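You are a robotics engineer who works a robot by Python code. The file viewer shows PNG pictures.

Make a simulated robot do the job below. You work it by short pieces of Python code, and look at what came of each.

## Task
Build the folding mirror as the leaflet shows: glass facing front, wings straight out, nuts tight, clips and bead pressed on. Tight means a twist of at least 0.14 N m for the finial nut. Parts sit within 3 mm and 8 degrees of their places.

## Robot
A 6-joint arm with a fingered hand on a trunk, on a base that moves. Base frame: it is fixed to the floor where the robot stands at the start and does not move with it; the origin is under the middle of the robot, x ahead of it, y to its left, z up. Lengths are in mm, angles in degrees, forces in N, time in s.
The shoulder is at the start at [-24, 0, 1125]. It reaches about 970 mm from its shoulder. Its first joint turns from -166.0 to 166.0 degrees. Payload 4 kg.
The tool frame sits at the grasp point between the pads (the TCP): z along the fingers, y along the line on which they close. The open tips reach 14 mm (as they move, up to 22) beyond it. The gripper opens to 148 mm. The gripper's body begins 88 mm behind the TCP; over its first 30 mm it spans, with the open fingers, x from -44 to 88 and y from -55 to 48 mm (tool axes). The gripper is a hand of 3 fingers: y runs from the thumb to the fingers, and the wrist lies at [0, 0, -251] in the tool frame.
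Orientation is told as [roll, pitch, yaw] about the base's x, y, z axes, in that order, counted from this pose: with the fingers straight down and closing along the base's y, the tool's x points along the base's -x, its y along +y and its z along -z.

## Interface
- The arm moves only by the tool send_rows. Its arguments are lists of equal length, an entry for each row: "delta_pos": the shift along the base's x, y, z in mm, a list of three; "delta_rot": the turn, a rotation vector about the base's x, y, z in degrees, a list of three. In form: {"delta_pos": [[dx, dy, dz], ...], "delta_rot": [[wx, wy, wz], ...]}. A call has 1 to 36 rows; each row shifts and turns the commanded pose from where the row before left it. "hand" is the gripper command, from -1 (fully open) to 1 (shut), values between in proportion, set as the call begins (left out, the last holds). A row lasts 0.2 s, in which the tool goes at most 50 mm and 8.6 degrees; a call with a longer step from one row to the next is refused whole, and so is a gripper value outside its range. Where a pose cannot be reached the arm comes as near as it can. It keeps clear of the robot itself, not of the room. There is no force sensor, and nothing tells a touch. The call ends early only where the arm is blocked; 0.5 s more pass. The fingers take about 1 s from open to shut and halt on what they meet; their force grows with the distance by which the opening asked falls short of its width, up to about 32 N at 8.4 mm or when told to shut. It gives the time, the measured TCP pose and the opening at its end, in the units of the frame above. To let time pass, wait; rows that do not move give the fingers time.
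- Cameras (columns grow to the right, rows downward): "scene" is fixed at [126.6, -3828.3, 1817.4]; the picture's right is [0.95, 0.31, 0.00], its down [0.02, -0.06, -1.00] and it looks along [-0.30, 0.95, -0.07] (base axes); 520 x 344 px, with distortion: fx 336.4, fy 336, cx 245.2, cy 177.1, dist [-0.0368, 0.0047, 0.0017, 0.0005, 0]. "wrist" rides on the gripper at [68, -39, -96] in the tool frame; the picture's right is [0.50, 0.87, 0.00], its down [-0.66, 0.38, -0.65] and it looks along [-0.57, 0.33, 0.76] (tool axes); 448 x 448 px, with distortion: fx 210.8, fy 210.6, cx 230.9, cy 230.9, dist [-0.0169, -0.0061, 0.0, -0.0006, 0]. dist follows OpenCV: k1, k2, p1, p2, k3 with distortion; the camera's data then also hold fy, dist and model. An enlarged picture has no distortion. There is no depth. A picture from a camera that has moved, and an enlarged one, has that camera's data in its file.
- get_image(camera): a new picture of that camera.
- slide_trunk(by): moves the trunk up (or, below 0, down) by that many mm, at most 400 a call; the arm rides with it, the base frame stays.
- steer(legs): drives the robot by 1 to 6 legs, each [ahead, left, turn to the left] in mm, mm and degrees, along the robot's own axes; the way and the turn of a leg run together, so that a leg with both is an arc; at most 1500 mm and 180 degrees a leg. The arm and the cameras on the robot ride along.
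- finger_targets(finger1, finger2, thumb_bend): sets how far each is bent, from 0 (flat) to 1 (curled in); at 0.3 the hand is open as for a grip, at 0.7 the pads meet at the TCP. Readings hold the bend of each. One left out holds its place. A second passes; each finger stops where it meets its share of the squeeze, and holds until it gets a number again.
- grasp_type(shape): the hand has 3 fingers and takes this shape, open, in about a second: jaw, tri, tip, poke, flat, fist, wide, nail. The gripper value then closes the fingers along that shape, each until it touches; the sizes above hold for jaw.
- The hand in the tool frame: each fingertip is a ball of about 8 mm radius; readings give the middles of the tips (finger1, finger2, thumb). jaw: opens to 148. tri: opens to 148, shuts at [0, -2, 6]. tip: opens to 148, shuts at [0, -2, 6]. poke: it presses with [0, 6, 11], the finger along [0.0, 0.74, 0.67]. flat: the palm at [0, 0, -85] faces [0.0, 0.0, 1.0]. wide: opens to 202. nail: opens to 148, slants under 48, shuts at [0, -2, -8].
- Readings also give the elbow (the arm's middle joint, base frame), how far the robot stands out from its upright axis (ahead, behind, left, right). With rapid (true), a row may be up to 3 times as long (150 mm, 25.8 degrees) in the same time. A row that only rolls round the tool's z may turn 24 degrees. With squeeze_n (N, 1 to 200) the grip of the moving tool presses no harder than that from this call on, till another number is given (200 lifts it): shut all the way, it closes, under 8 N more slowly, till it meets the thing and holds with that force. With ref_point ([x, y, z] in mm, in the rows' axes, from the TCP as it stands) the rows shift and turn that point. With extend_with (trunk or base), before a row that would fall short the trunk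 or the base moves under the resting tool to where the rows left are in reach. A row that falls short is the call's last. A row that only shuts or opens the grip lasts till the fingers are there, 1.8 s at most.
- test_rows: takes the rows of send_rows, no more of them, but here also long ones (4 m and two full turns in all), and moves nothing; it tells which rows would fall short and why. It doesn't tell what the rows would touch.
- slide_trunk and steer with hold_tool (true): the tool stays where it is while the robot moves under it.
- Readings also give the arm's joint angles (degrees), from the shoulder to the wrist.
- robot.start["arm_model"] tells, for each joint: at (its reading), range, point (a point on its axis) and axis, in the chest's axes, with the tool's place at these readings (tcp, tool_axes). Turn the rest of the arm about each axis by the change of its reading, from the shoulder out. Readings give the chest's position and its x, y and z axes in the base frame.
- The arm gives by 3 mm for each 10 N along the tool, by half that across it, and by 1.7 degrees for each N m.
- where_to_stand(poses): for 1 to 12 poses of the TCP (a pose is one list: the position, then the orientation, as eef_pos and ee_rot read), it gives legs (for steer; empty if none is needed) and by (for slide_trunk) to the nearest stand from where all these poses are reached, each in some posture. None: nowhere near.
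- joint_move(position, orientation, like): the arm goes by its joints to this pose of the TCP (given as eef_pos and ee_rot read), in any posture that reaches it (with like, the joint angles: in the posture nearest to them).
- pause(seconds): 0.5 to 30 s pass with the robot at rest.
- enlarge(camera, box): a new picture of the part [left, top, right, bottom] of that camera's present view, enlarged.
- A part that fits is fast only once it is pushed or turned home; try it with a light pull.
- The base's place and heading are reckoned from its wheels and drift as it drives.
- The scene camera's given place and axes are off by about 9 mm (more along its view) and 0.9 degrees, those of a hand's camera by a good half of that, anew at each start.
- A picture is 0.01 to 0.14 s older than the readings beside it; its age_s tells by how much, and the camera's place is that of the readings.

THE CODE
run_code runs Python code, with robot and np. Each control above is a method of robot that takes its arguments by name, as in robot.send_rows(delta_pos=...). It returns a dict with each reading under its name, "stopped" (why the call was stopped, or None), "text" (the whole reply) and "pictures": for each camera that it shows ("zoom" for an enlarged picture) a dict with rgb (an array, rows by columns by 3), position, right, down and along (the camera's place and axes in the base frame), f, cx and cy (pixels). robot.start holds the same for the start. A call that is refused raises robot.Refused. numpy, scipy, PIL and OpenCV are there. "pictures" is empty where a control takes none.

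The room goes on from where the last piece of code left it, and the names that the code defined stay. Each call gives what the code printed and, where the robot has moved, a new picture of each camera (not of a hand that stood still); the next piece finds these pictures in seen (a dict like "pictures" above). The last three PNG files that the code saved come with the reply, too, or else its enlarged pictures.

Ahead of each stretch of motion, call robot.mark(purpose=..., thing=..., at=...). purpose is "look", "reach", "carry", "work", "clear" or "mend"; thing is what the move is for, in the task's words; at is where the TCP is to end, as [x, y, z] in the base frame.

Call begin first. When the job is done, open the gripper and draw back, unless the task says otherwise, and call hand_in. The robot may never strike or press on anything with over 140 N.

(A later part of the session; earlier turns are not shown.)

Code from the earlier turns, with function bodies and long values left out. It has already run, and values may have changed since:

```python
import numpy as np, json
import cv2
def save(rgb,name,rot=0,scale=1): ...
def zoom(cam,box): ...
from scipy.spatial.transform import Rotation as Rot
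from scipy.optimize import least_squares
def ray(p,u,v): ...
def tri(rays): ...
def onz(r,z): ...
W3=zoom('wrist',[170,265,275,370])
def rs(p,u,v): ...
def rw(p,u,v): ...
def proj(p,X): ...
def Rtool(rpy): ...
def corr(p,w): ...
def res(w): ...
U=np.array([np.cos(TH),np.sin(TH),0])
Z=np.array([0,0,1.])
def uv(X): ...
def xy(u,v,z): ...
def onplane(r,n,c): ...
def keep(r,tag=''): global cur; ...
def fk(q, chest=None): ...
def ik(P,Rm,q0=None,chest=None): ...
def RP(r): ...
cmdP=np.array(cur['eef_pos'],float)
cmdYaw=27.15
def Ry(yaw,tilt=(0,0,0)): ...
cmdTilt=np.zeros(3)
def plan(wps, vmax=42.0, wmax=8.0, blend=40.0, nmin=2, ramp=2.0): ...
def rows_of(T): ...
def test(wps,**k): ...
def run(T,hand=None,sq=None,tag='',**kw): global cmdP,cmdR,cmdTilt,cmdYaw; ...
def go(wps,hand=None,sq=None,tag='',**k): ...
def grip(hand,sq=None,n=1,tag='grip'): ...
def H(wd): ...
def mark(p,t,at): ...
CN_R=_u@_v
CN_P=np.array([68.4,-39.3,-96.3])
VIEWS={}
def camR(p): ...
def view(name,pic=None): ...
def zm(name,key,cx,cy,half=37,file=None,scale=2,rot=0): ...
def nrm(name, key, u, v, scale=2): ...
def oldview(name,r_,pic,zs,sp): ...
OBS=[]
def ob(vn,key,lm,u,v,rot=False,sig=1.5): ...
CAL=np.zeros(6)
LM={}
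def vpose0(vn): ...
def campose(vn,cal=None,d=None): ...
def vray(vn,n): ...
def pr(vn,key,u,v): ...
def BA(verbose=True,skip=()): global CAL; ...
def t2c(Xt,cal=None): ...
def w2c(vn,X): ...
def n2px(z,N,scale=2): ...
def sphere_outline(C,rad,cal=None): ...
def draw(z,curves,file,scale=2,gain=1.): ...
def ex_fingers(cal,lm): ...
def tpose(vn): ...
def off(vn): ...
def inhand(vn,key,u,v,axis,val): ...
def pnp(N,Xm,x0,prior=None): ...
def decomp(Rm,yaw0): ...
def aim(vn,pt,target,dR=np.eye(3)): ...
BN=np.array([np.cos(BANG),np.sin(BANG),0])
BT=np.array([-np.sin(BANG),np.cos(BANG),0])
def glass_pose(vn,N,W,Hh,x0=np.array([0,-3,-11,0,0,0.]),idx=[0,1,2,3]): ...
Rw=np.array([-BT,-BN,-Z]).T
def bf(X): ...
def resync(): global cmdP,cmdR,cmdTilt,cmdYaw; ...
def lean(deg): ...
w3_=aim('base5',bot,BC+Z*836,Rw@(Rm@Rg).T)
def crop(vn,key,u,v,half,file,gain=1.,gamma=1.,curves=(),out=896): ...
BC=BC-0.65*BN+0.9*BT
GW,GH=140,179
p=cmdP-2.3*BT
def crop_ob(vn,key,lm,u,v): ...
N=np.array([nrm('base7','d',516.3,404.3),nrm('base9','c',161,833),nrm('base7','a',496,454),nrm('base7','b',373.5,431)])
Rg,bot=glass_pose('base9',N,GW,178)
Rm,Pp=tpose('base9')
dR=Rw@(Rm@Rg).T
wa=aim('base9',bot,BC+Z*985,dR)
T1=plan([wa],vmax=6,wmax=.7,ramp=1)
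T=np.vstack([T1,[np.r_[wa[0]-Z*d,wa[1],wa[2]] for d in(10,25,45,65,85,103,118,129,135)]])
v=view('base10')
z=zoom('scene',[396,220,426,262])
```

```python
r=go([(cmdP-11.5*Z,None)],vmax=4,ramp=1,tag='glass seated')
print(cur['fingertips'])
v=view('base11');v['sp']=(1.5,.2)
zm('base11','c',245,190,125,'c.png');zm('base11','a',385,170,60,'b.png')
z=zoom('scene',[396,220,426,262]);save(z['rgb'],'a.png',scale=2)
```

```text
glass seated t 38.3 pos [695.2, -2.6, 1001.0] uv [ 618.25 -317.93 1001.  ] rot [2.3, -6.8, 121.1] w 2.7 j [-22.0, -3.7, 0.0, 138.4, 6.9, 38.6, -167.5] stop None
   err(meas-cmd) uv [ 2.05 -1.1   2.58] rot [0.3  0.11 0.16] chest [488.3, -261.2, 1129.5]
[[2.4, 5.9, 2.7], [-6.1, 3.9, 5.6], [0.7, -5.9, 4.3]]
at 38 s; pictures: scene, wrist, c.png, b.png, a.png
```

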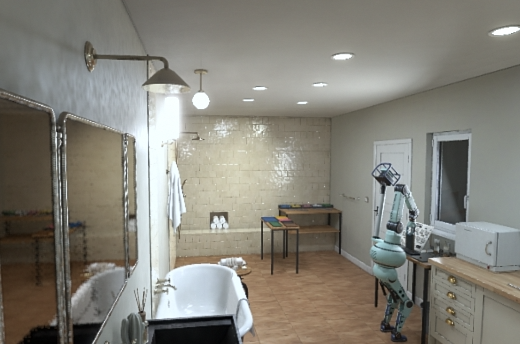

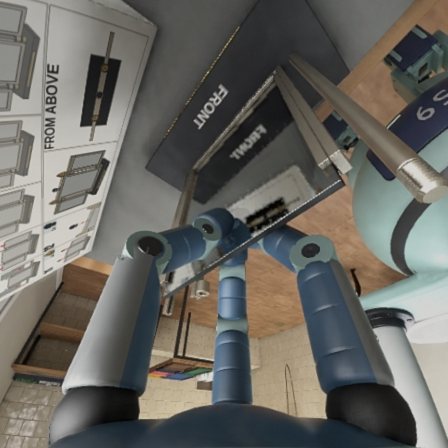

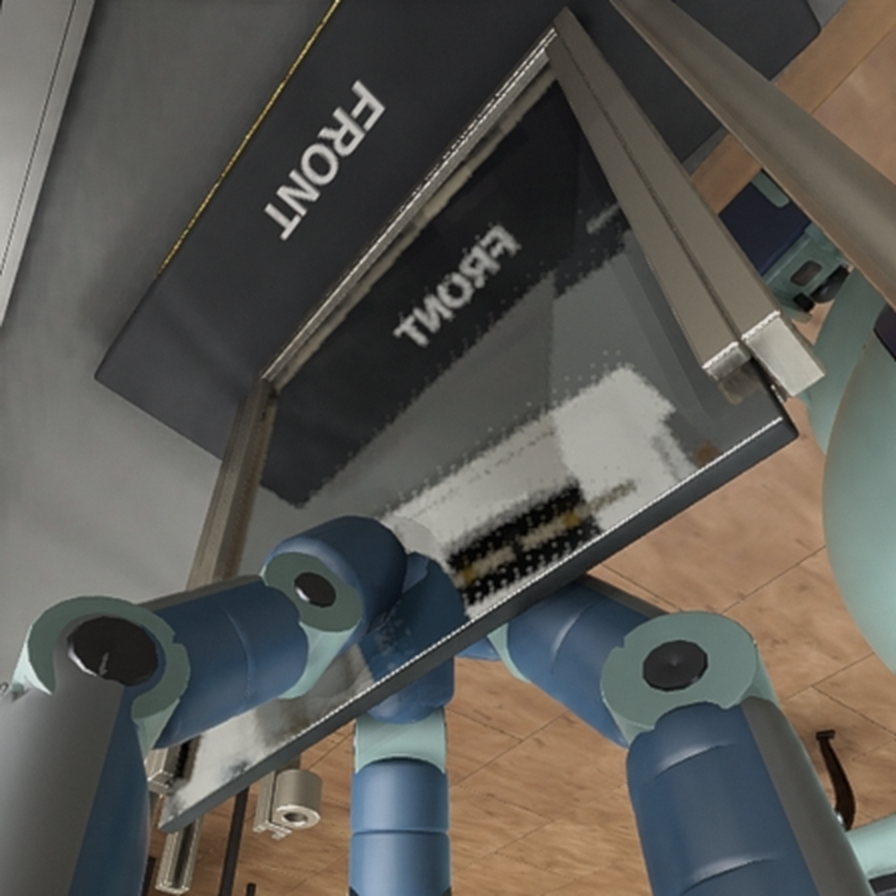

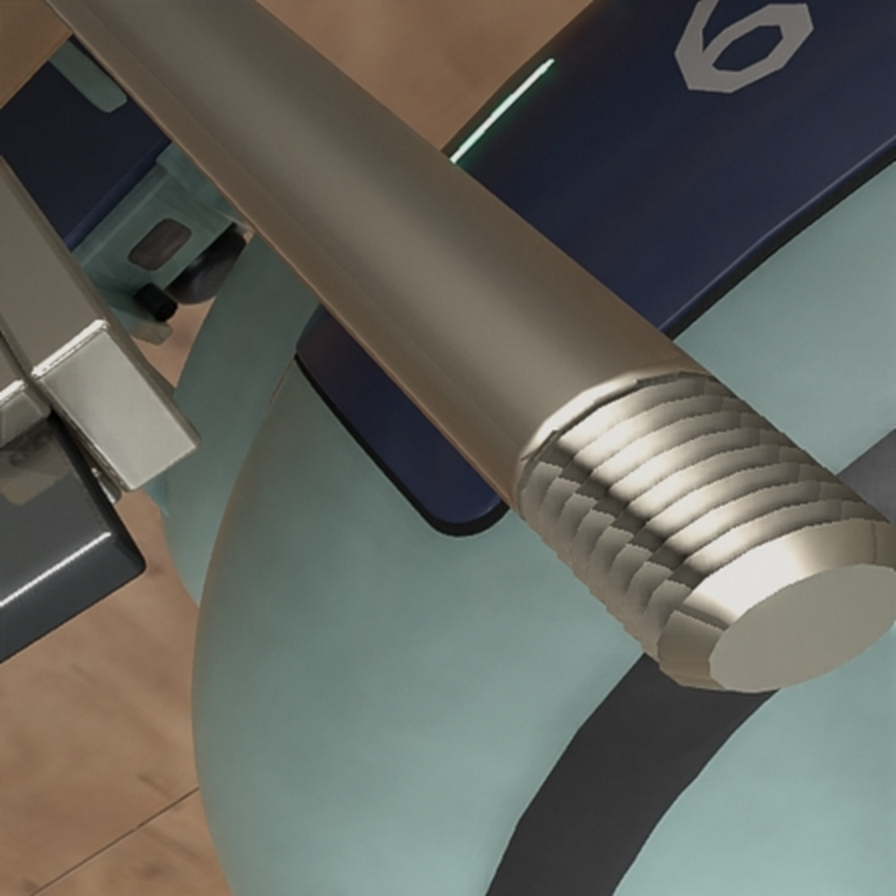

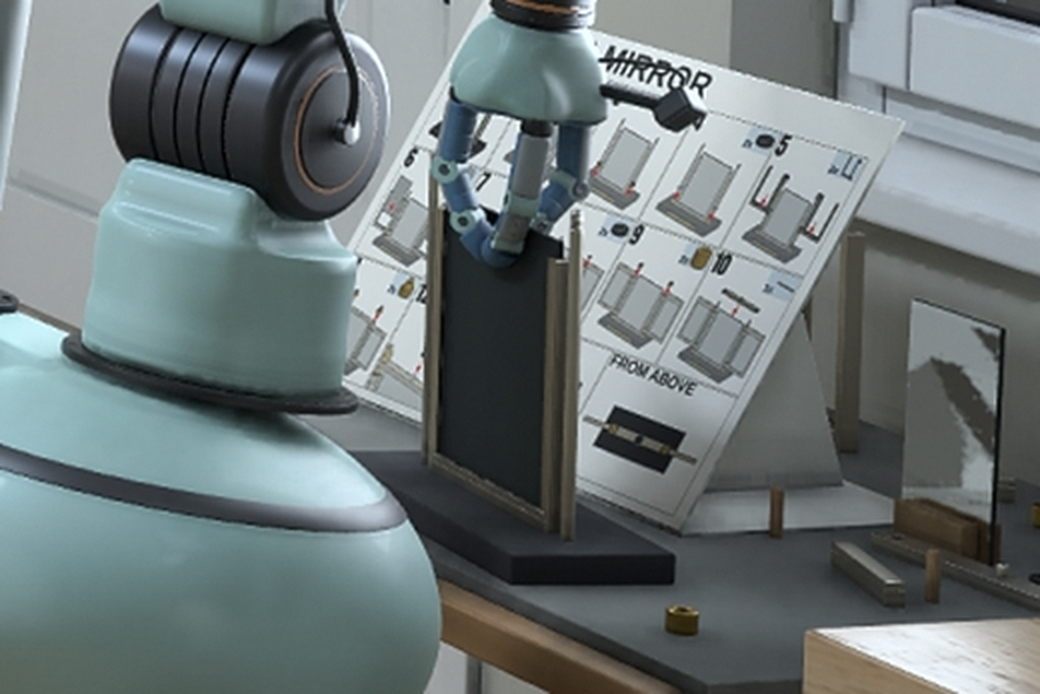

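```python
ob('base2','a','railR',318,351);ob('base6','a','railR',314,170);ob('base1','a','railR',272,340);ob('base7','a','railR',307,130)
ob('base2','a','footR',354,273);ob('base6','a','footR',363,87);ob('base1','a','footR',296,281);ob('base7','a','footR',357,46)
for vn,pts in(('base10',[('footR',561,0),('railR',546,22),('chR_FO',763,273),('chR_NO',808,340),('chR_lip',691,334),('baseFL',99,366)]),('base11',[('footR',566,7),('railR',551,30),('chR_FO',777,310),('chR_NO',825,374),('chR_lip',702,369),('baseFL',95,377)])):
    for lm,u,v in pts: ob(vn,'c',lm,u,v,sig=1.5)
ob('base11','a','postR',810,625,sig=4)
BA(False)
for k in('railR','footR','chR_FO','chR_NO','chR_lip','baseFL','baseNR','postR'):print(k,bf(LM[k]))
N=np.array([nrm('base11','c',785,418),nrm('base11','c',161,833)])
print('top corner',[bf(onplane(pr('base11','c',*p),BN,BC@BN+1.5)) for p in((785,418),(161,833))])
zm('base11','e',255,95,37);crop('base11','e',448,448,448,'a.png',gamma=.7)
zm('base11','f',210,155,37);crop('base11','f',448,448,448,'b.png',gamma=.7)
save(W3['rgb'],'c.png',rot=180,scale=2)
```

```text
CAL [ 5.39 -3.53 -2.74 -0.12  0.47  0.18] sd [0.42 0.46 1.11 0.08 0.08 0.13] cost 119.75104990625258 n 154
  outlier w1 gC_BL [3.92 0.59]
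  outlier base2 railR [ 2.6 -0.4]
  outlier base10 footR [ 1.76 -2.13]
  outlier base10 railR [-4.14  7.79]
  outlier base11 railR [-5.14  8.25]
railR [  5.1  -66.65 839.1 ]
footR [  5.81 -76.25 835.81]
chR_FO [   5.95  -75.91 1008.51]
chR_NO [  -5.44  -76.01 1009.3 ]
chR_lip [   6.09  -66.38 1009.16]
baseFL [ 51.63 119.09 833.04]
baseNR [ -50.59 -119.94  834.32]
postR [   0.23  -88.2  1043.7 ]
top corner [array([   1.5 ,  -70.67, 1019.51]), array([   1.5 ,   68.04, 1020.92])]
at 38 s; pictures: a.png, b.png, c.png
```

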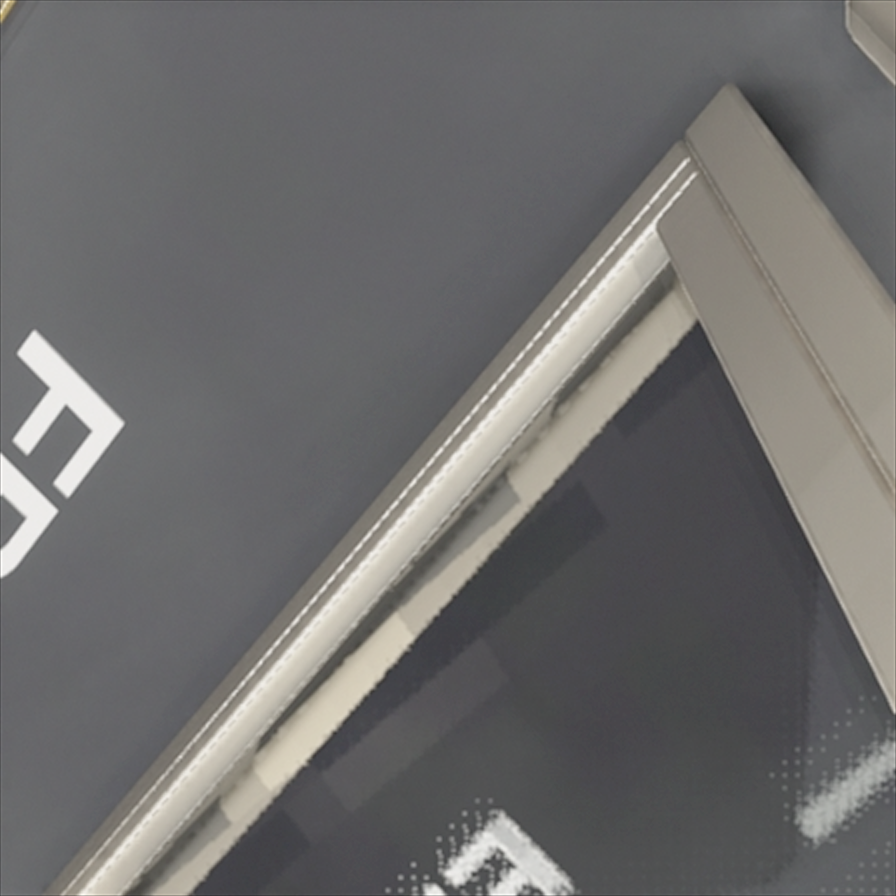

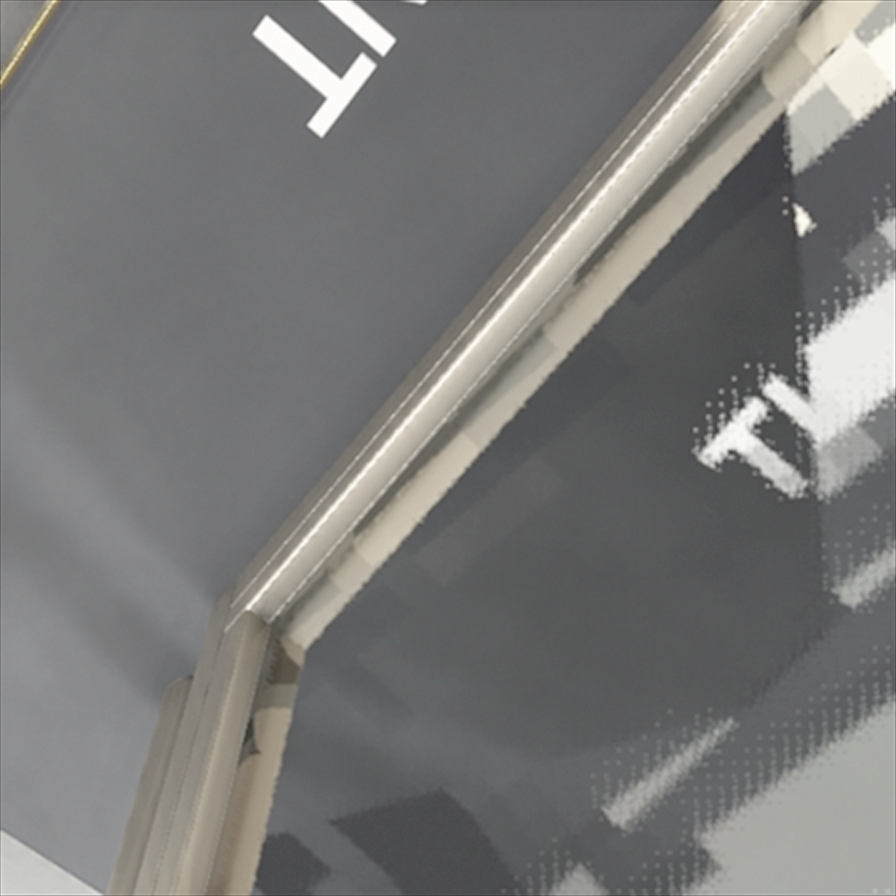

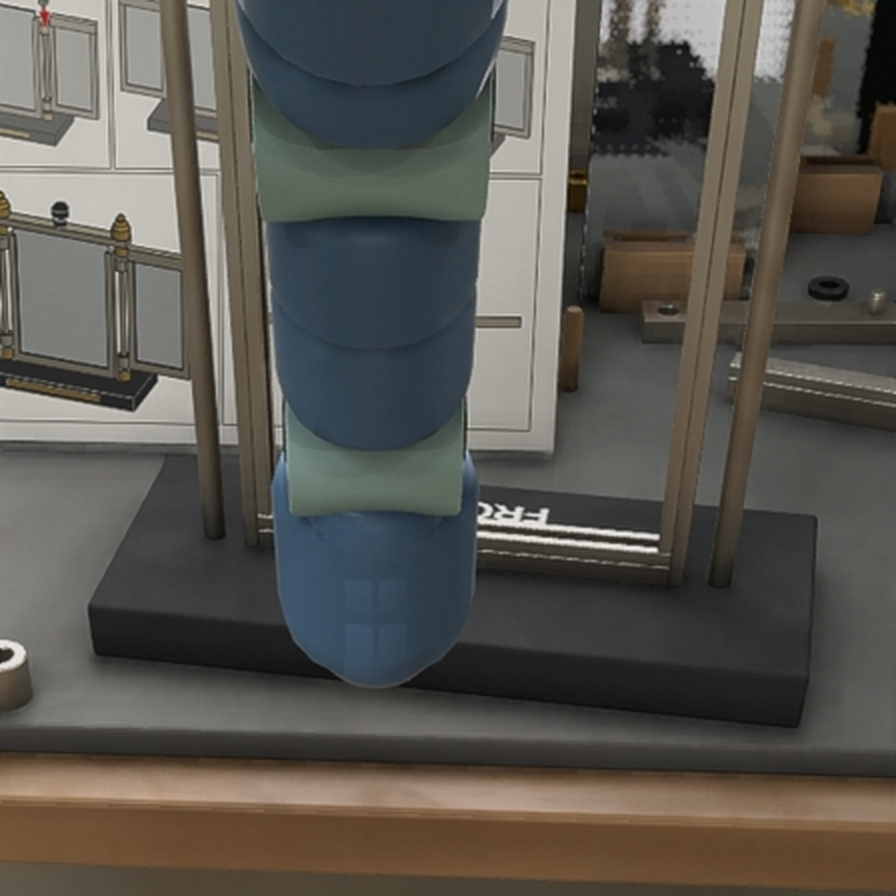

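```python
OBS[:]=[o for o in OBS if not(o[1]=='railR' and o[0] in('base10','base11')) and not(o[1]=='footR' and o[0]=='base10')]
BA(False)
def prc(vn,key,u,v): return vray(vn,nrm(vn,key+'_c',u,v,scale=1))
for n,u,v in[('foot',728,83),('rail bottom',600,231),('web top',600,262),('lip top',600,291),('lip top end',657,226)]:
    print(n,bf(onplane(prc('base11','e',u,v),BN,BC@BN+5.8)))
print(bf(LM['railR']),bf(LM['footR']))
print('top corner',[bf(onplane(pr('base11','c',*p),BN,BC@BN+n_)) for p in((785,418),(161,833)) for n_ in(1.0,2.5)])
# from the first view: rail's back face
for n,u,v in[('foot',676,585),('rail bottom',640,580),('web top',640,566),('lip top',640,552)]:
    o,d=vray('w0',nrm('w0','W3',895-u,895-v));print(n,bf(onplane((o,d),BN,BC@BN-5.8)))
```

```text
CAL [ 5.43 -3.48 -2.74 -0.12  0.46  0.2 ] sd [0.42 0.46 1.11 0.08 0.08 0.13] cost 73.05572386963965 n 151
  outlier w1 gC_BL [3.91 0.63]
foot [  5.8  -76.07 836.36]
rail bottom [  5.8  -62.68 835.33]
web top [  5.8  -61.72 842.42]
lip top [  5.8  -60.85 848.8 ]
lip top end [  5.8  -66.72 849.21]
[  6.07 -66.55 848.17] [  5.98 -76.1  838.35]
top corner [array([   1.  ,  -70.57, 1019.12]), array([   2.5 ,  -70.74, 1020.81]), array([   1.  ,   69.63, 1020.09]), array([   2.5 ,   66.05, 1021.76])]
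foot [ -5.8  -74.27 835.93]
rail bottom [ -5.8  -62.07 836.49]
web top [ -5.8  -61.51 841.61]
lip top [ -5.8  -60.96 846.67]
at 38 s; pictures: none, as the robot has not moved
```

```python
def undist(vn):
    p=VIEWS[vn]['pic'];K=np.array([[p['f'],0,p['cx']],[0,p['fy'],p['cy']],[0,0,1]])
    K2=np.array([[420.,0,447.5],[0,420.,447.5],[0,0,1]])
    m1,m2=cv2.initUndistortRectifyMap(K,p['dist'],None,K2,(896,896),cv2.CV_32FC1)
    q=dict(rgb=cv2.remap(p['rgb'],m1,m2,cv2.INTER_CUBIC),f=420.,cx=447.5,cy=447.5);VIEWS[vn]['zs']['u']=q;return q
def line(a,b,n=30): return np.linspace(a,b,n)
for vn,fn in(('mid1','a.png'),('gC_grip','b.png'),('w2','c.png')):
    q=undist(vn)
    cs=[(w2c(vn,line(xy(1026,-600,z_),xy(1026,-250,z_))),c) for z_,c in((950,'red'),(985,'yellow'))]+[(w2c(vn,line(xy(1065,-700,808),xy(1065,-250,808))),'cyan')]
    draw(q,cs,fn,scale=1)
```

```text
at 38 s; pictures: a.png, b.png, c.png
```

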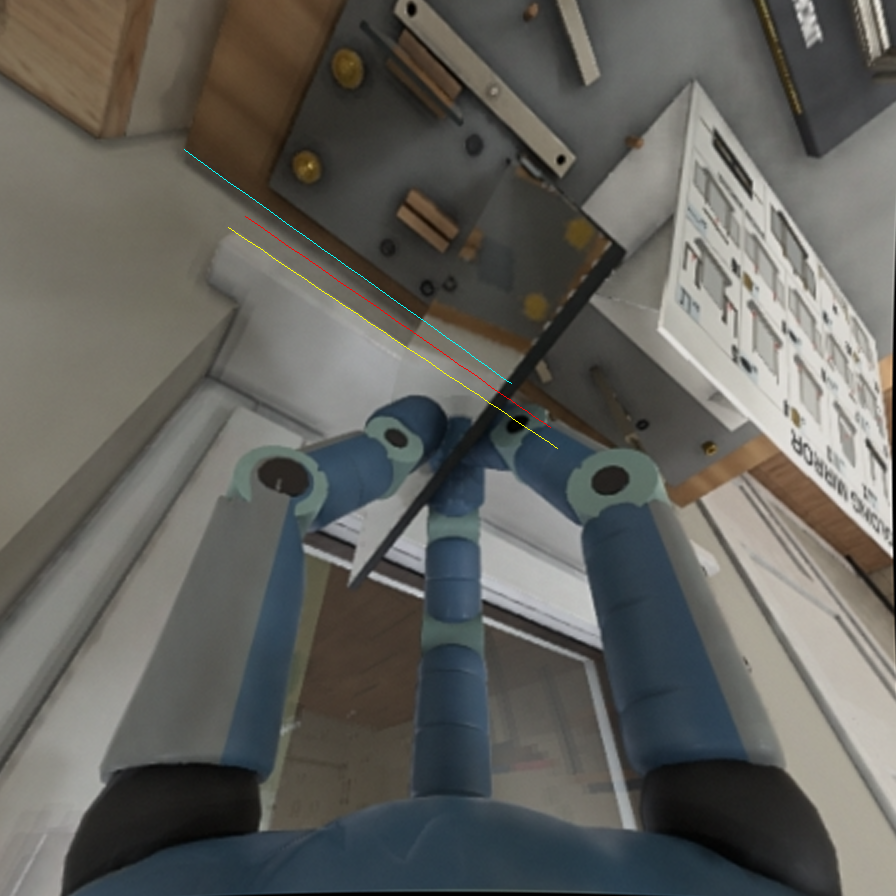

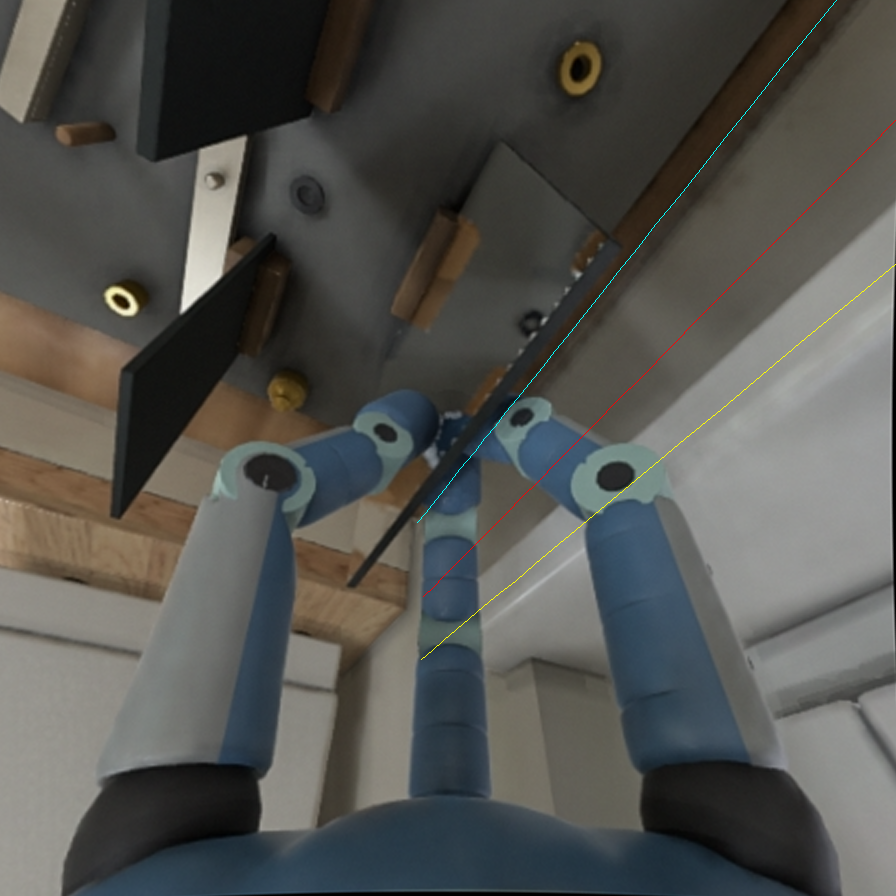

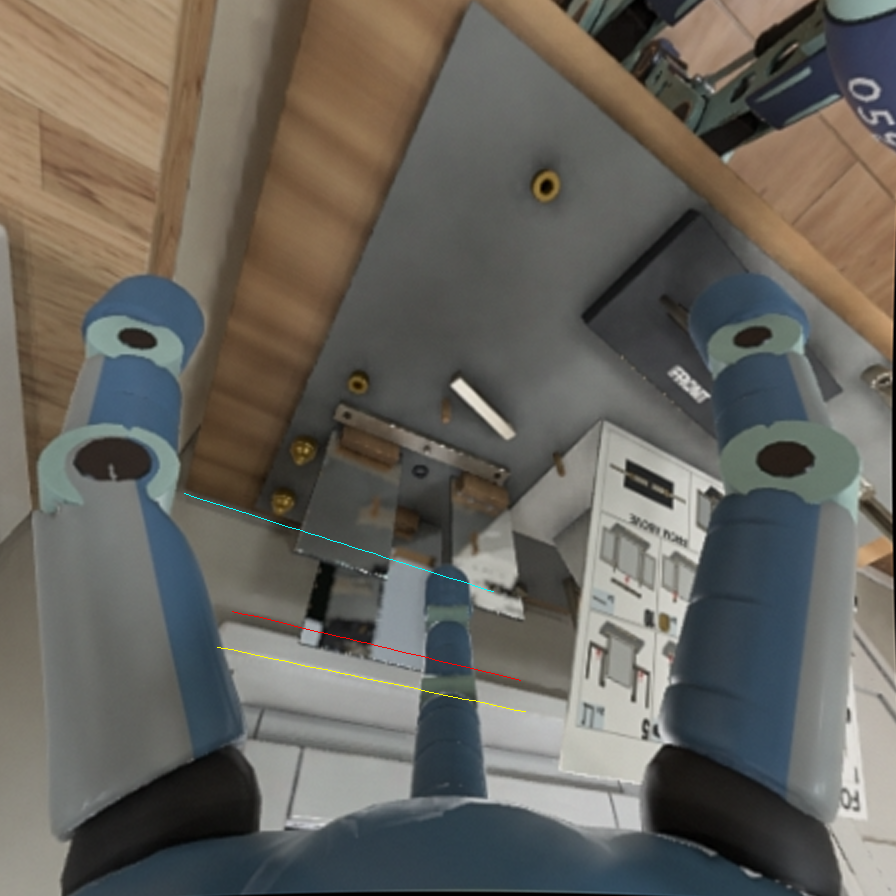

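```python
print('wall',uv(onz(vray('mid1',nrm('mid1','u',236,307,1)),995)),'sill corner',uv(tri([vray('mid1',nrm('mid1','u',228,232,1)),vray('w2',nrm('w2','u',222,648,1))])[0]))
print('sill low',uv(onplane(vray('gC_grip',nrm('gC_grip','u',895,205,1)),U,1028)),uv(onplane(vray('gC_grip',nrm('gC_grip','u',895,300,1)),U,1028)))
print('sp1',uv(onz(vray('w2',nrm('w2','u',546,186,1)),829)))
for n,p,y in[('sp1',xy(596,-528,831),27),('sp2',xy(806,-578,831),27),('sp3',xy(976,-364,831),-63),('wa1',xy(884,-473,818),-63),('bead',xy(570,-34,840),27),('wing1',xy(562,-167,955),27)]:
    print(n,*ik(p,Ry(y),q0=[0,30,0,90,0,60,-60]))
def circ(C,rad,n=80,ax=Z):
    a=np.cross(ax,[1,0,0.]) if abs(ax[0])<.9 else np.cross(ax,[0,1.,0]);a/=np.linalg.norm(a);b=np.cross(ax,a);t=np.linspace(0,2*np.pi,n)
    return C+rad*(np.outer(np.cos(t),a)+np.outer(np.sin(t),b))
def ring(vn,C,R_,r_,h): return [(w2c(vn,circ(C,R_)),'red'),(w2c(vn,circ(C,r_)),'red'),(w2c(vn,circ(C-h*Z,R_)),'cyan')]
C=onz(pr('gC_grip','c',517,153),828.5);print(uv(C))
crop('gC_grip','c',517,153,130,'a.png',curves=ring('gC_grip',C,9.5,4.6,14.5))
C=onz(pr('gC_grip','b',329,586),828.5);print(uv(C))
crop('gC_grip','b',335,583,70,'b.png',curves=ring('gC_grip',C,9.5,4.6,14.5))
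C=onz(vray('w1',nrm('w1','A6',895-686,895-717)),828.5);print(uv(C))
crop('w1','A6',895-686,895-725,70,'c.png',curves=ring('w1',C,9.5,4.6,14.5))
```

```text
wall [1075.27 -573.05  995.  ] sill corner [1028.95 -597.56  984.38]
sill low [1028.   -364.65  969.37] [1028.   -380.57  990.73]
sp1 [ 593.1 -527.9  829. ]
sp1 [ 16.48  23.57   0.   149.51 -80.85  -2.16 -25.25] 2.9912283319429804e-13
sp2 [  15.27   36.01    0.    109.52    4.34   27.23 -108.74] 4.651354900619032e-12
sp3 [-7.89 53.57  0.   68.66 -1.36 50.28  8.95] 3.3936689524867903e-12
wa1 [ 2.24 43.    0.   95.44  0.52 34.   -2.4 ] 1.5700549163636037e-13
bead [ -61.44   38.57    0.    109.68  166.08  -28.84 -196.26] 5.238333955547689e-13
wing1 [-54.44  11.46   0.   131.11 -11.21  33.52 -26.16] 1.0993920961771248e-12
[ 976.83 -362.44  828.5 ]
[ 805.35 -578.    828.5 ]
[ 592.63 -526.74  828.5 ]
at 38 s; pictures: a.png, b.png, c.png
```

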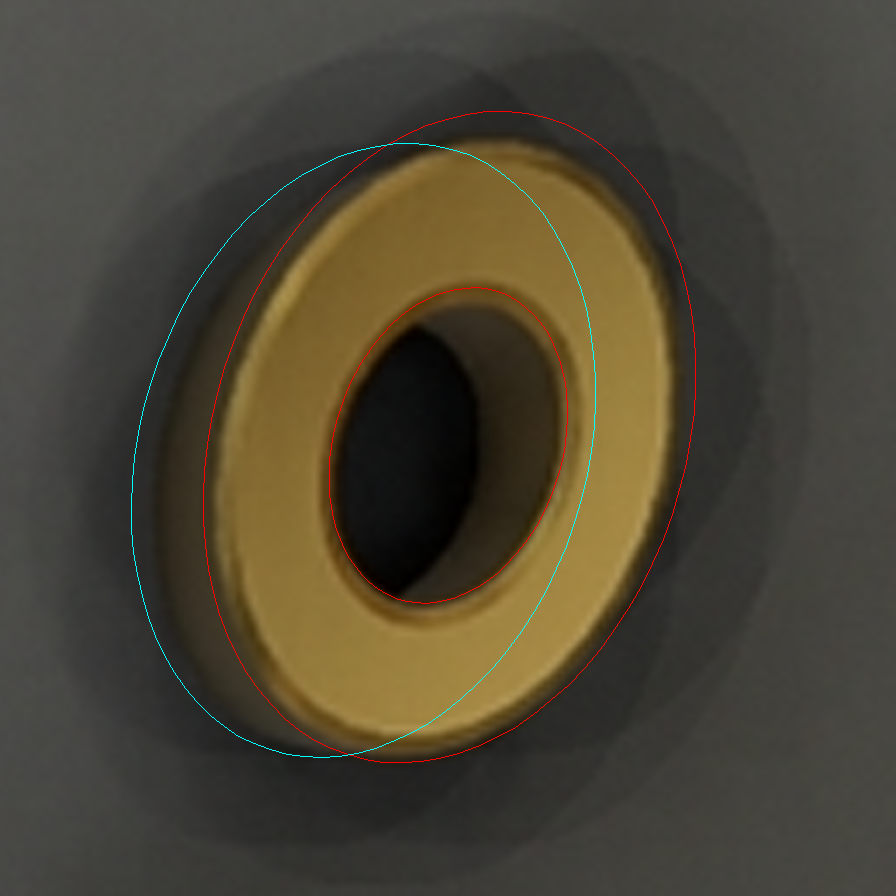

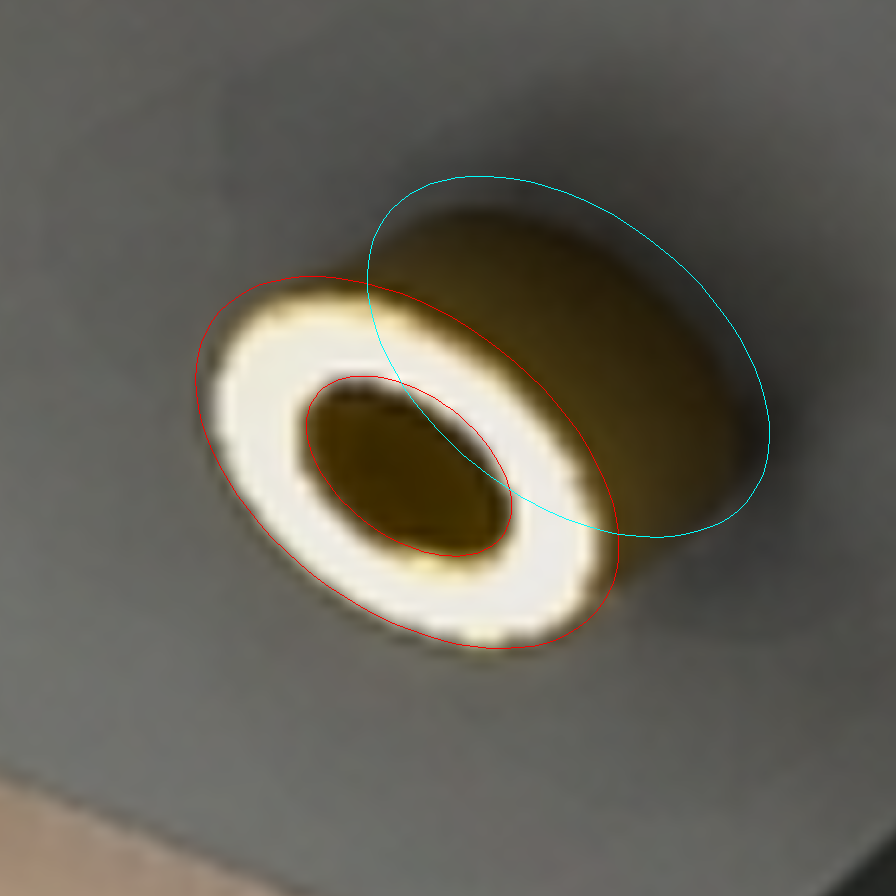

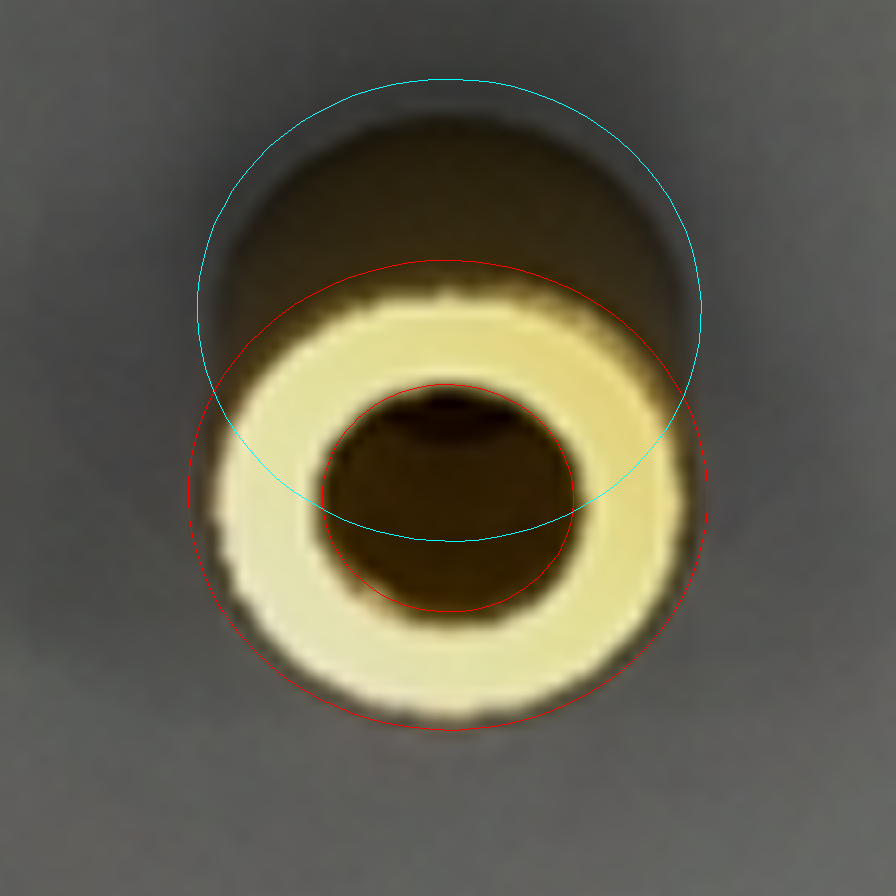

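```python
p=cmdP.copy()
mark('clear','centre glass',p+Z*90)
r=grip(H(52),sq=20)
hov=xy(805.5,-578,868)
wp=[(p-4*BN+12*Z,114,cmdTilt*.8),(p-4*BN+Z*95,104,np.zeros(3))]
wp2=[(xy(740,-500,1060),75),(xy(803,-575,960),58),(hov,57)]
test(wp+wp2,blend=30)
T=plan(wp+wp2,blend=30)
i=int(np.argmax(T[:,2]>1075))
r=run(T[:i+1],tag='clear')
mark('reach','spacer',hov)
r=run(T[i:],hand=H(32),tag='over sp2')
v=view('sp2_over');v['sp']=(1.5,.2)
zm('sp2_over','a',232,200,60,'a.png')
```

```text
grip t 39.7 pos [693.2, -1.3, 996.6] uv [ 617.06 -315.86  996.6 ] rot [2.3, -6.8, 121.0] w 53.4 j [-22.3, -3.2, 0.0, 138.7, 6.9, 37.9, -167.3] stop None
   err(meas-cmd) uv [ 0.85  0.97 -1.82] rot [0.3  0.11 0.06] chest [488.5, -261.1, 1129.4]
16 rows: every row is in reach
fingertips at the last pose, as now bent (base frame): [[949.0, -165.0, 861.0], [982.0, -116.0, 861.0], [1009.0, -168.0, 861.0]]
clear t 41.1 pos [695.5, -7.7, 1083.7] uv [ 616.2  -322.61 1083.7 ] rot [0.3, -0.5, 104.0] w 53.2 j [-28.3, -13.3, 0.0, 131.6, -3.7, 55.0, -136.6] stop None
   err(meas-cmd) uv [ 0.12 -0.8  -0.39] rot [ 0.06 -0.02 -0.13] chest [488.6, -260.9, 1129.4]
over sp2 t 44.0 pos [978.6, -149.8, 865.3] uv [ 803.93 -577.75  865.3 ] rot [0.0, 0.1, 57.1] w 32.0 j [15.3, 31.5, 0.0, 110.2, 3.6, 31.2, -138.1] stop None
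   err(meas-cmd) uv [-1.57  0.25 -2.7 ] rot [-0.08  0.05  0.1 ] chest [488.4, -261.0, 1129.4]
at 44 s; pictures: scene, wrist, a.png
```

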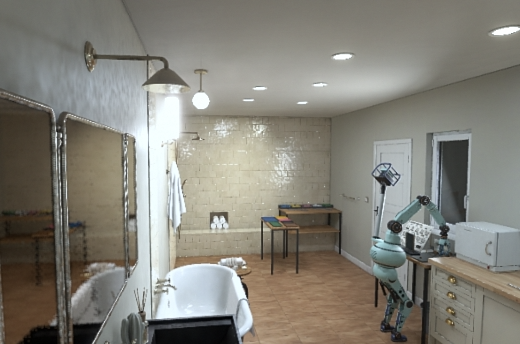

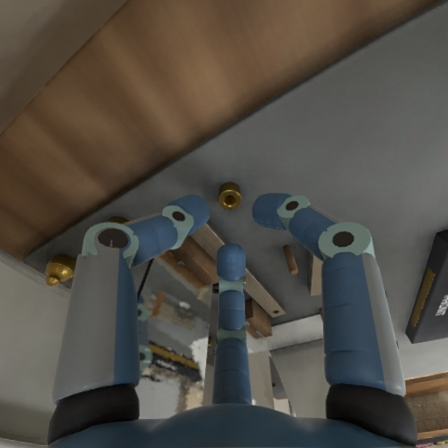

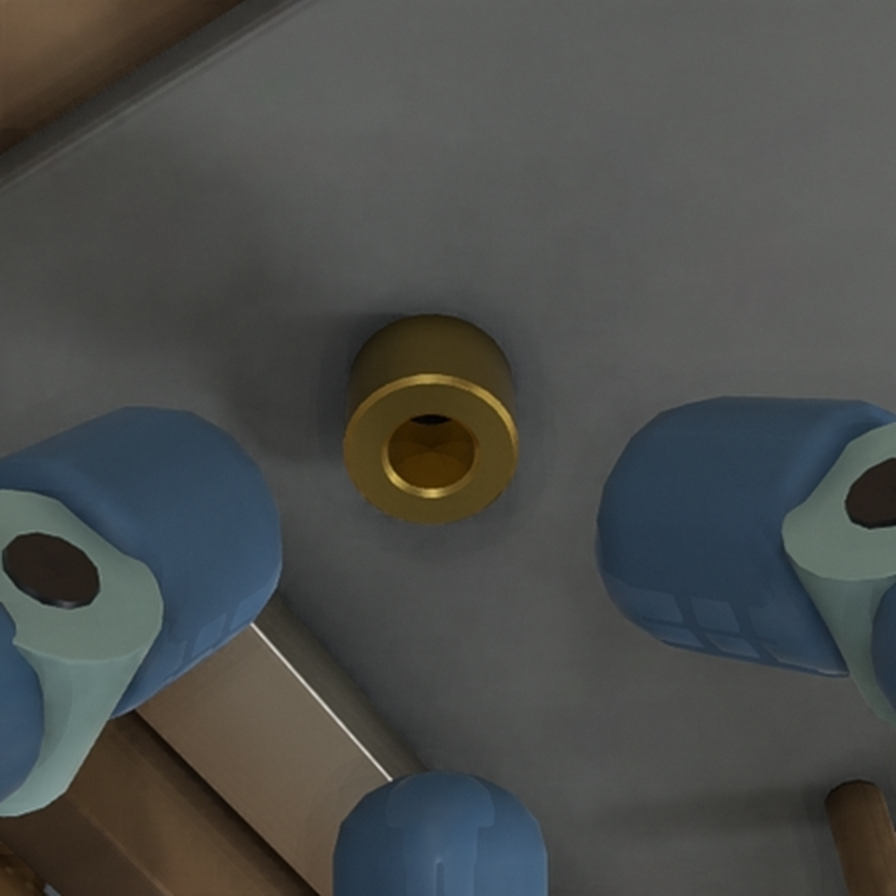

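```python
from scipy.ndimage import gaussian_filter,map_coordinates
def cam_t():
    return Rot.from_rotvec(np.radians(CAL[3:])).as_matrix()@CN_R,CN_P+CAL[:3]
def arc(C,rad,a0=0,a1=360,n=40,ax=np.array([0,0,1.])):
    # circle in the tool frame; angle 0 points toward the camera
    o=cam_t()[1];e1=o-C;e1=e1-ax*(e1@ax);e1/=np.linalg.norm(e1);e2=np.cross(ax,e1);t=np.radians(np.linspace(a0,a1,n))
    return C+rad*(np.outer(np.cos(t),e1)+np.outer(np.sin(t),e2))
def sil(C,rad,z0,z1,side,n=12,ax=np.array([0,0,1.])):
    o=cam_t()[1];e1=o-C;e1=e1-ax*(e1@ax);D=np.linalg.norm(e1);e1/=D;e2=np.cross(ax,e1);a=np.arccos(rad/D)*side
    return C+rad*(np.cos(a)*e1+np.sin(a)*e2)+np.outer(np.linspace(z0,z1,n),ax)
def fit(vn,key,model,x0,prior=None,search=(6,4,2.5,2),file=None,gamma=.7,half=None,sg=1.0):
    z=VIEWS[vn]['zs'][key];im=np.sqrt(z['rgb'].astype(float)/255)*255;im=np.stack([gaussian_filter(im[...,c],sg) for c in range(3)],-1)
    P2=lambda X:t2c(X)*z['f']+[z['cx'],z['cy']]
    x=np.array(x0,float)
    for s_ in search:
        cs=[P2(c) for c in model(x)];pts=np.vstack(cs);tn=np.vstack([np.gradient(c,axis=0) for c in cs]);nm=np.c_[-tn[:,1],tn[:,0]];nm/=np.linalg.norm(nm,axis=1)[:,None]
        ss=np.arange(-s_-.5,s_+.51,.125);Q=pts[:,None]+nm[:,None]*ss[None,:,None]
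        prof=np.stack([map_coordinates(im[...,c],[Q[...,1],Q[...,0]],order=3,mode='nearest') for c in range(3)],-1)
        g=np.linalg.norm(prof[:,8:]-prof[:,:-8],axis=-1);sm=ss[4:-4];k=(g*np.exp(-.5*(sm/(s_*1.2))**2)).argmax(1);gs=g[np.arange(len(k)),k]
        tgt=pts+nm*sm[k][:,None];wt=np.clip(gs/5,0,1)*((k>0)&(k<len(sm)-1))
        def f(x):
            e=((np.vstack([P2(c) for c in model(x)])-tgt)*nm).sum(1)*wt/.7
            return e if prior is None else np.r_[e,prior(x)]
        s=least_squares(f,x,loss='cauchy');x=s.x
    rms=np.sqrt(np.mean(s.fun[:len(pts)]**2))*.7
    if file:
        allp=np.vstack([P2(c) for c in model(x)])*2+.5;c=(allp.min(0)+allp.max(0))/2;h=half or max(60,(allp.max(0)-allp.min(0)).max()*.75)
        crop(vn,key,c[0],c[1],h,file,gamma=gamma,curves=[(t2c(c),'red') for c in model(x)])
    return x,rms
def t2w(vn,X): Rm,Pp=tpose(vn);return Pp+Rm@X
def w2t(vn,X): Rm,Pp=tpose(vn);return Rm.T@(X-Pp)
def m_ring(x,arcs=(100,260)):
    C=x[:3];R_,r_,h=x[3:6]
    return [arc(C+[0,0,.4],R_,*arcs,n=30),arc(C+[0,0,h-.4],R_,-75,75,n=30),sil(C,R_,1,h-1,1,6),sil(C,R_,1,h-1,-1,6),arc(C+[0,0,.4],r_,-80,80,n=20)]
zt_=w2t('sp2_over',xy(805,-578,828))[2];C0=inhand('sp2_over','a',431,448,2,zt_);print(C0)
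x,rms=fit('sp2_over','a',m_ring,np.r_[C0,9,4.4,14],prior=lambda x:[(x[2]-zt_)*30],file='a.png');print(x,rms,uv(t2w('sp2_over',x[:3])))
x,rms=fit('sp2_over','a',m_ring,np.r_[C0,9,4.4,14],prior=lambda x:[(x[3]-9)*300]);print(x,rms,uv(t2w('sp2_over',x[:3])))
print(cur['fingertips'])
```

```text
[-1.11  0.03 38.31]
[-1.72  0.35 38.31  8.99  4.49 13.61] 0.31328381984370735 [ 805.71 -575.95  828.  ]
[-1.77  0.38 38.4   9.    4.49 13.62] 0.3132836628899672 [ 805.74 -575.89  827.9 ]
[[20.7, 12.2, 5.6], [-20.4, 11.9, 6.2], [0.2, -24.4, 5.9]]
at 44 s; pictures: a.png
```

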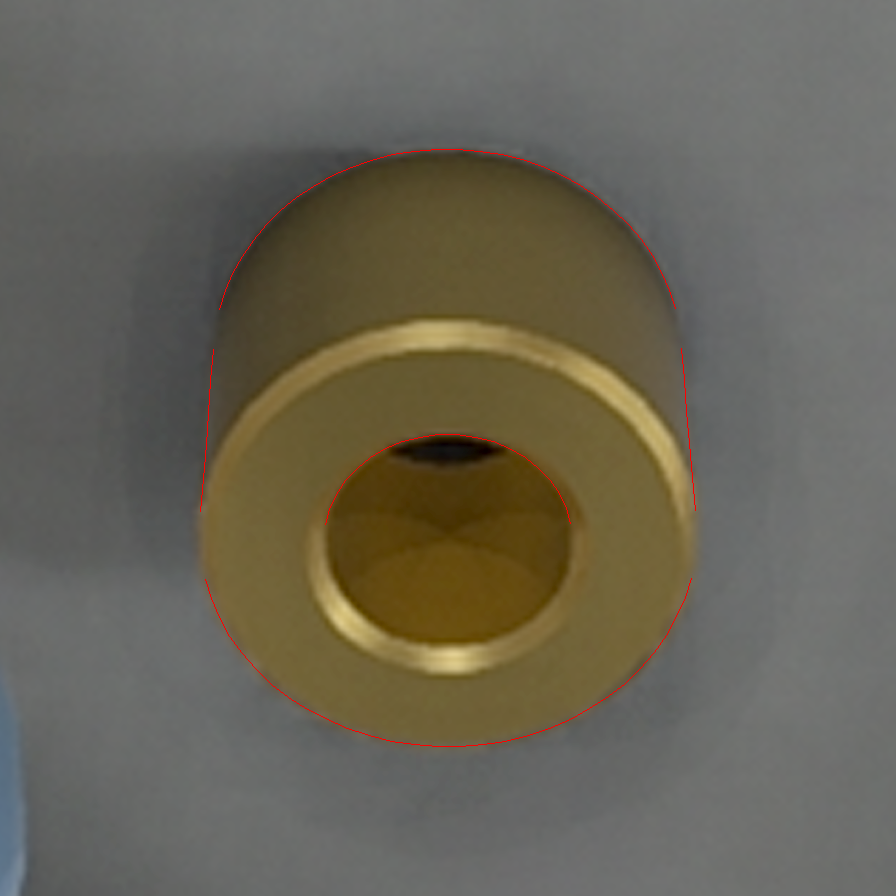

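```python
def tmove(vn,d):
    return cmdP+tpose(vn)[0]@np.array(d,float)
tgt=tmove('sp2_over',[x[0],x[1],x[2]+14-16])
mark('reach','spacer',tgt)
r=go([(tgt,None)],vmax=15,tag='at sp2')
r=grip(1,sq=10)
print(cur['fingertips'])
v=view('sp2_grip');v['sp']=(1.5,.2)
zm('sp2_grip','a',232,235,45,'a.png')
```

```text
at sp2 t 45.4 pos [981.1, -148.2, 830.5] uv [ 806.89 -577.46  830.5 ] rot [0.0, 0.1, 57.1] w 32.0 j [15.1, 36.2, 0.0, 109.3, 3.9, 27.4, -138.3] stop None
   err(meas-cmd) uv [ 0.14 -0.62 -1.09] rot [-0.08  0.05  0.1 ] chest [488.5, -261.1, 1129.4]
grip t 46.7 pos [981.0, -148.0, 830.6] uv [ 806.89 -577.23  830.6 ] rot [0.0, 0.1, 57.1] w 13.1 j [15.1, 36.2, 0.0, 109.4, 3.9, 27.3, -138.3] stop None
   err(meas-cmd) uv [ 0.14 -0.4  -0.99] rot [-0.08  0.05  0.1 ] chest [488.6, -261.1, 1129.4]
[[13.1, 8.2, 6.1], [-11.7, 5.7, 4.3], [-0.2, -13.6, 6.4]]
at 47 s; pictures: scene, wrist, a.png
```

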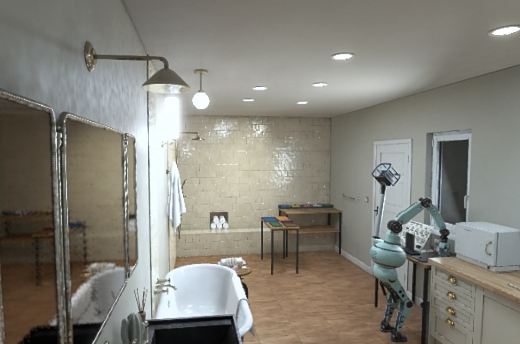

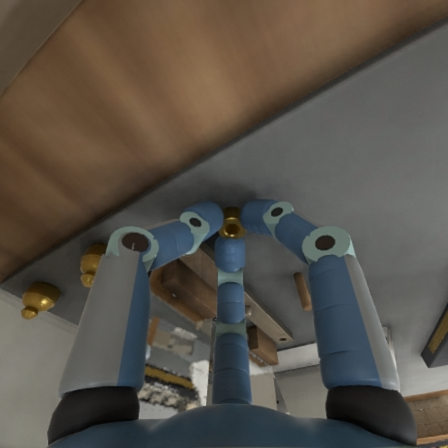

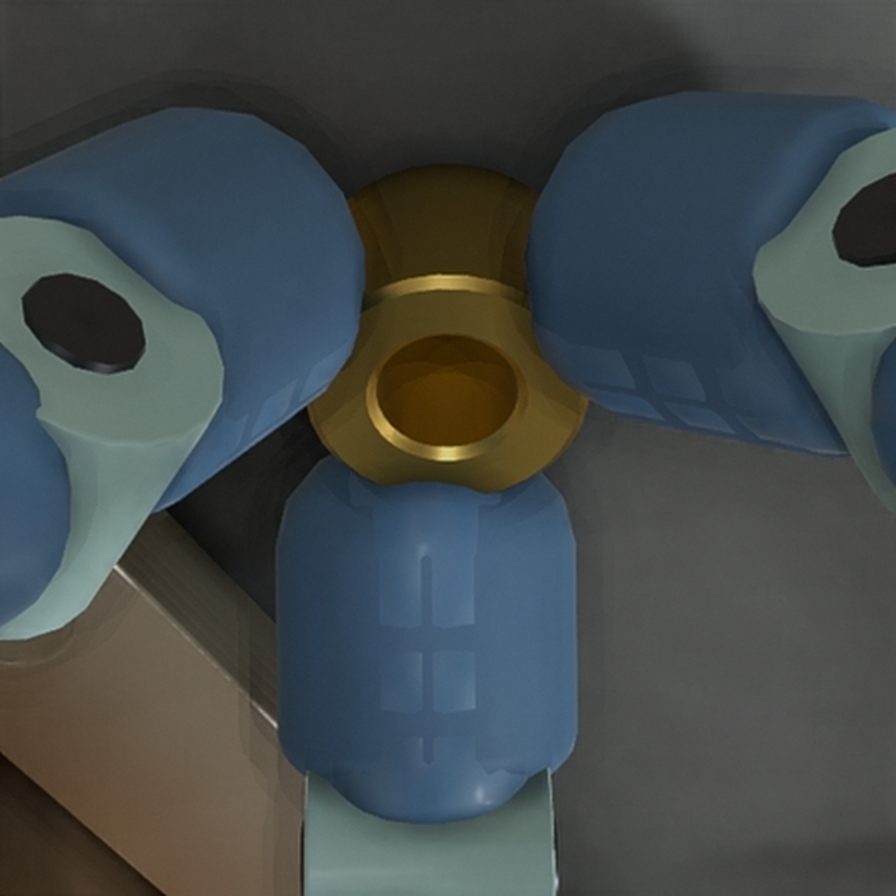

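```python
def m_held(x,R_=9,r_=4.5,h=14):
    C=x[:3];ax=Rot.from_rotvec(np.radians([x[3],x[4],0])).apply([0,0,1.])
    return [arc(C+.5*ax,R_,90,140,10,ax),arc(C+.5*ax,R_,220,270,10,ax),arc(C+(h-.5)*ax,R_,-30,30,20,ax),arc(C+.5*ax,r_,-80,80,20,ax),arc(C,r_+.5,100,260,20,ax)]
C0=inhand('sp2_grip','a',447,392,2,3.5);print(C0)
x,rms=fit('sp2_grip','a',m_held,np.r_[C0,0,0],prior=lambda x:[x[3]/2,x[4]/2],file='a.png');print(x,rms,uv(t2w('sp2_grip',x[:3])))
PR=BC-88*BT+Z*1043.8;PL=BC+88*BT+Z*1043.8;print(uv(PR),uv(PL),uv(LM['postR']),uv(LM['postL']))
hov=PR+Z*(17+16)
mark('carry','spacer',PR+Z*-2)
wp=[(cmdP+Z*70,None),(xy(760,-530,1050),None),(xy(625,-418,1105),None),(hov,None)]
r=go(wp,blend=50,tag='over postR')
print(cur['fingertips'])
v=view('sp2_post');v['sp']=(1.5,.2)
zm('sp2_post','a',232,210,45,'b.png')
```

```text
[-0.54  1.25  3.5 ]
[ 0.54  0.57  1.46 -1.59 -2.54] 0.5584604943997905 [ 805.68 -577.29  829.65]
[ 605.86 -400.93 1043.8 ] [ 629.59 -226.54 1043.8 ] [ 606.08 -401.11 1043.87] [ 629.91 -226.72 1043.37]
over postR t 49.8 pos [722.5, -83.6, 1075.1] uv [ 605.8 -402.5 1075.1] rot [-0.1, 0.1, 57.1] w 14.5 j [-12.6, -18.6, 0.0, 137.5, -2.2, 53.9, -106.0] stop None
   err(meas-cmd) uv [-0.06 -1.57 -1.7 ] rot [-0.14 -0.03  0.1 ] chest [488.5, -261.1, 1129.4]
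[[13.0, 7.0, 5.6], [-11.6, 7.3, 4.7], [-0.2, -13.6, 6.4]]
at 50 s; pictures: scene, wrist, a.png, b.png
```

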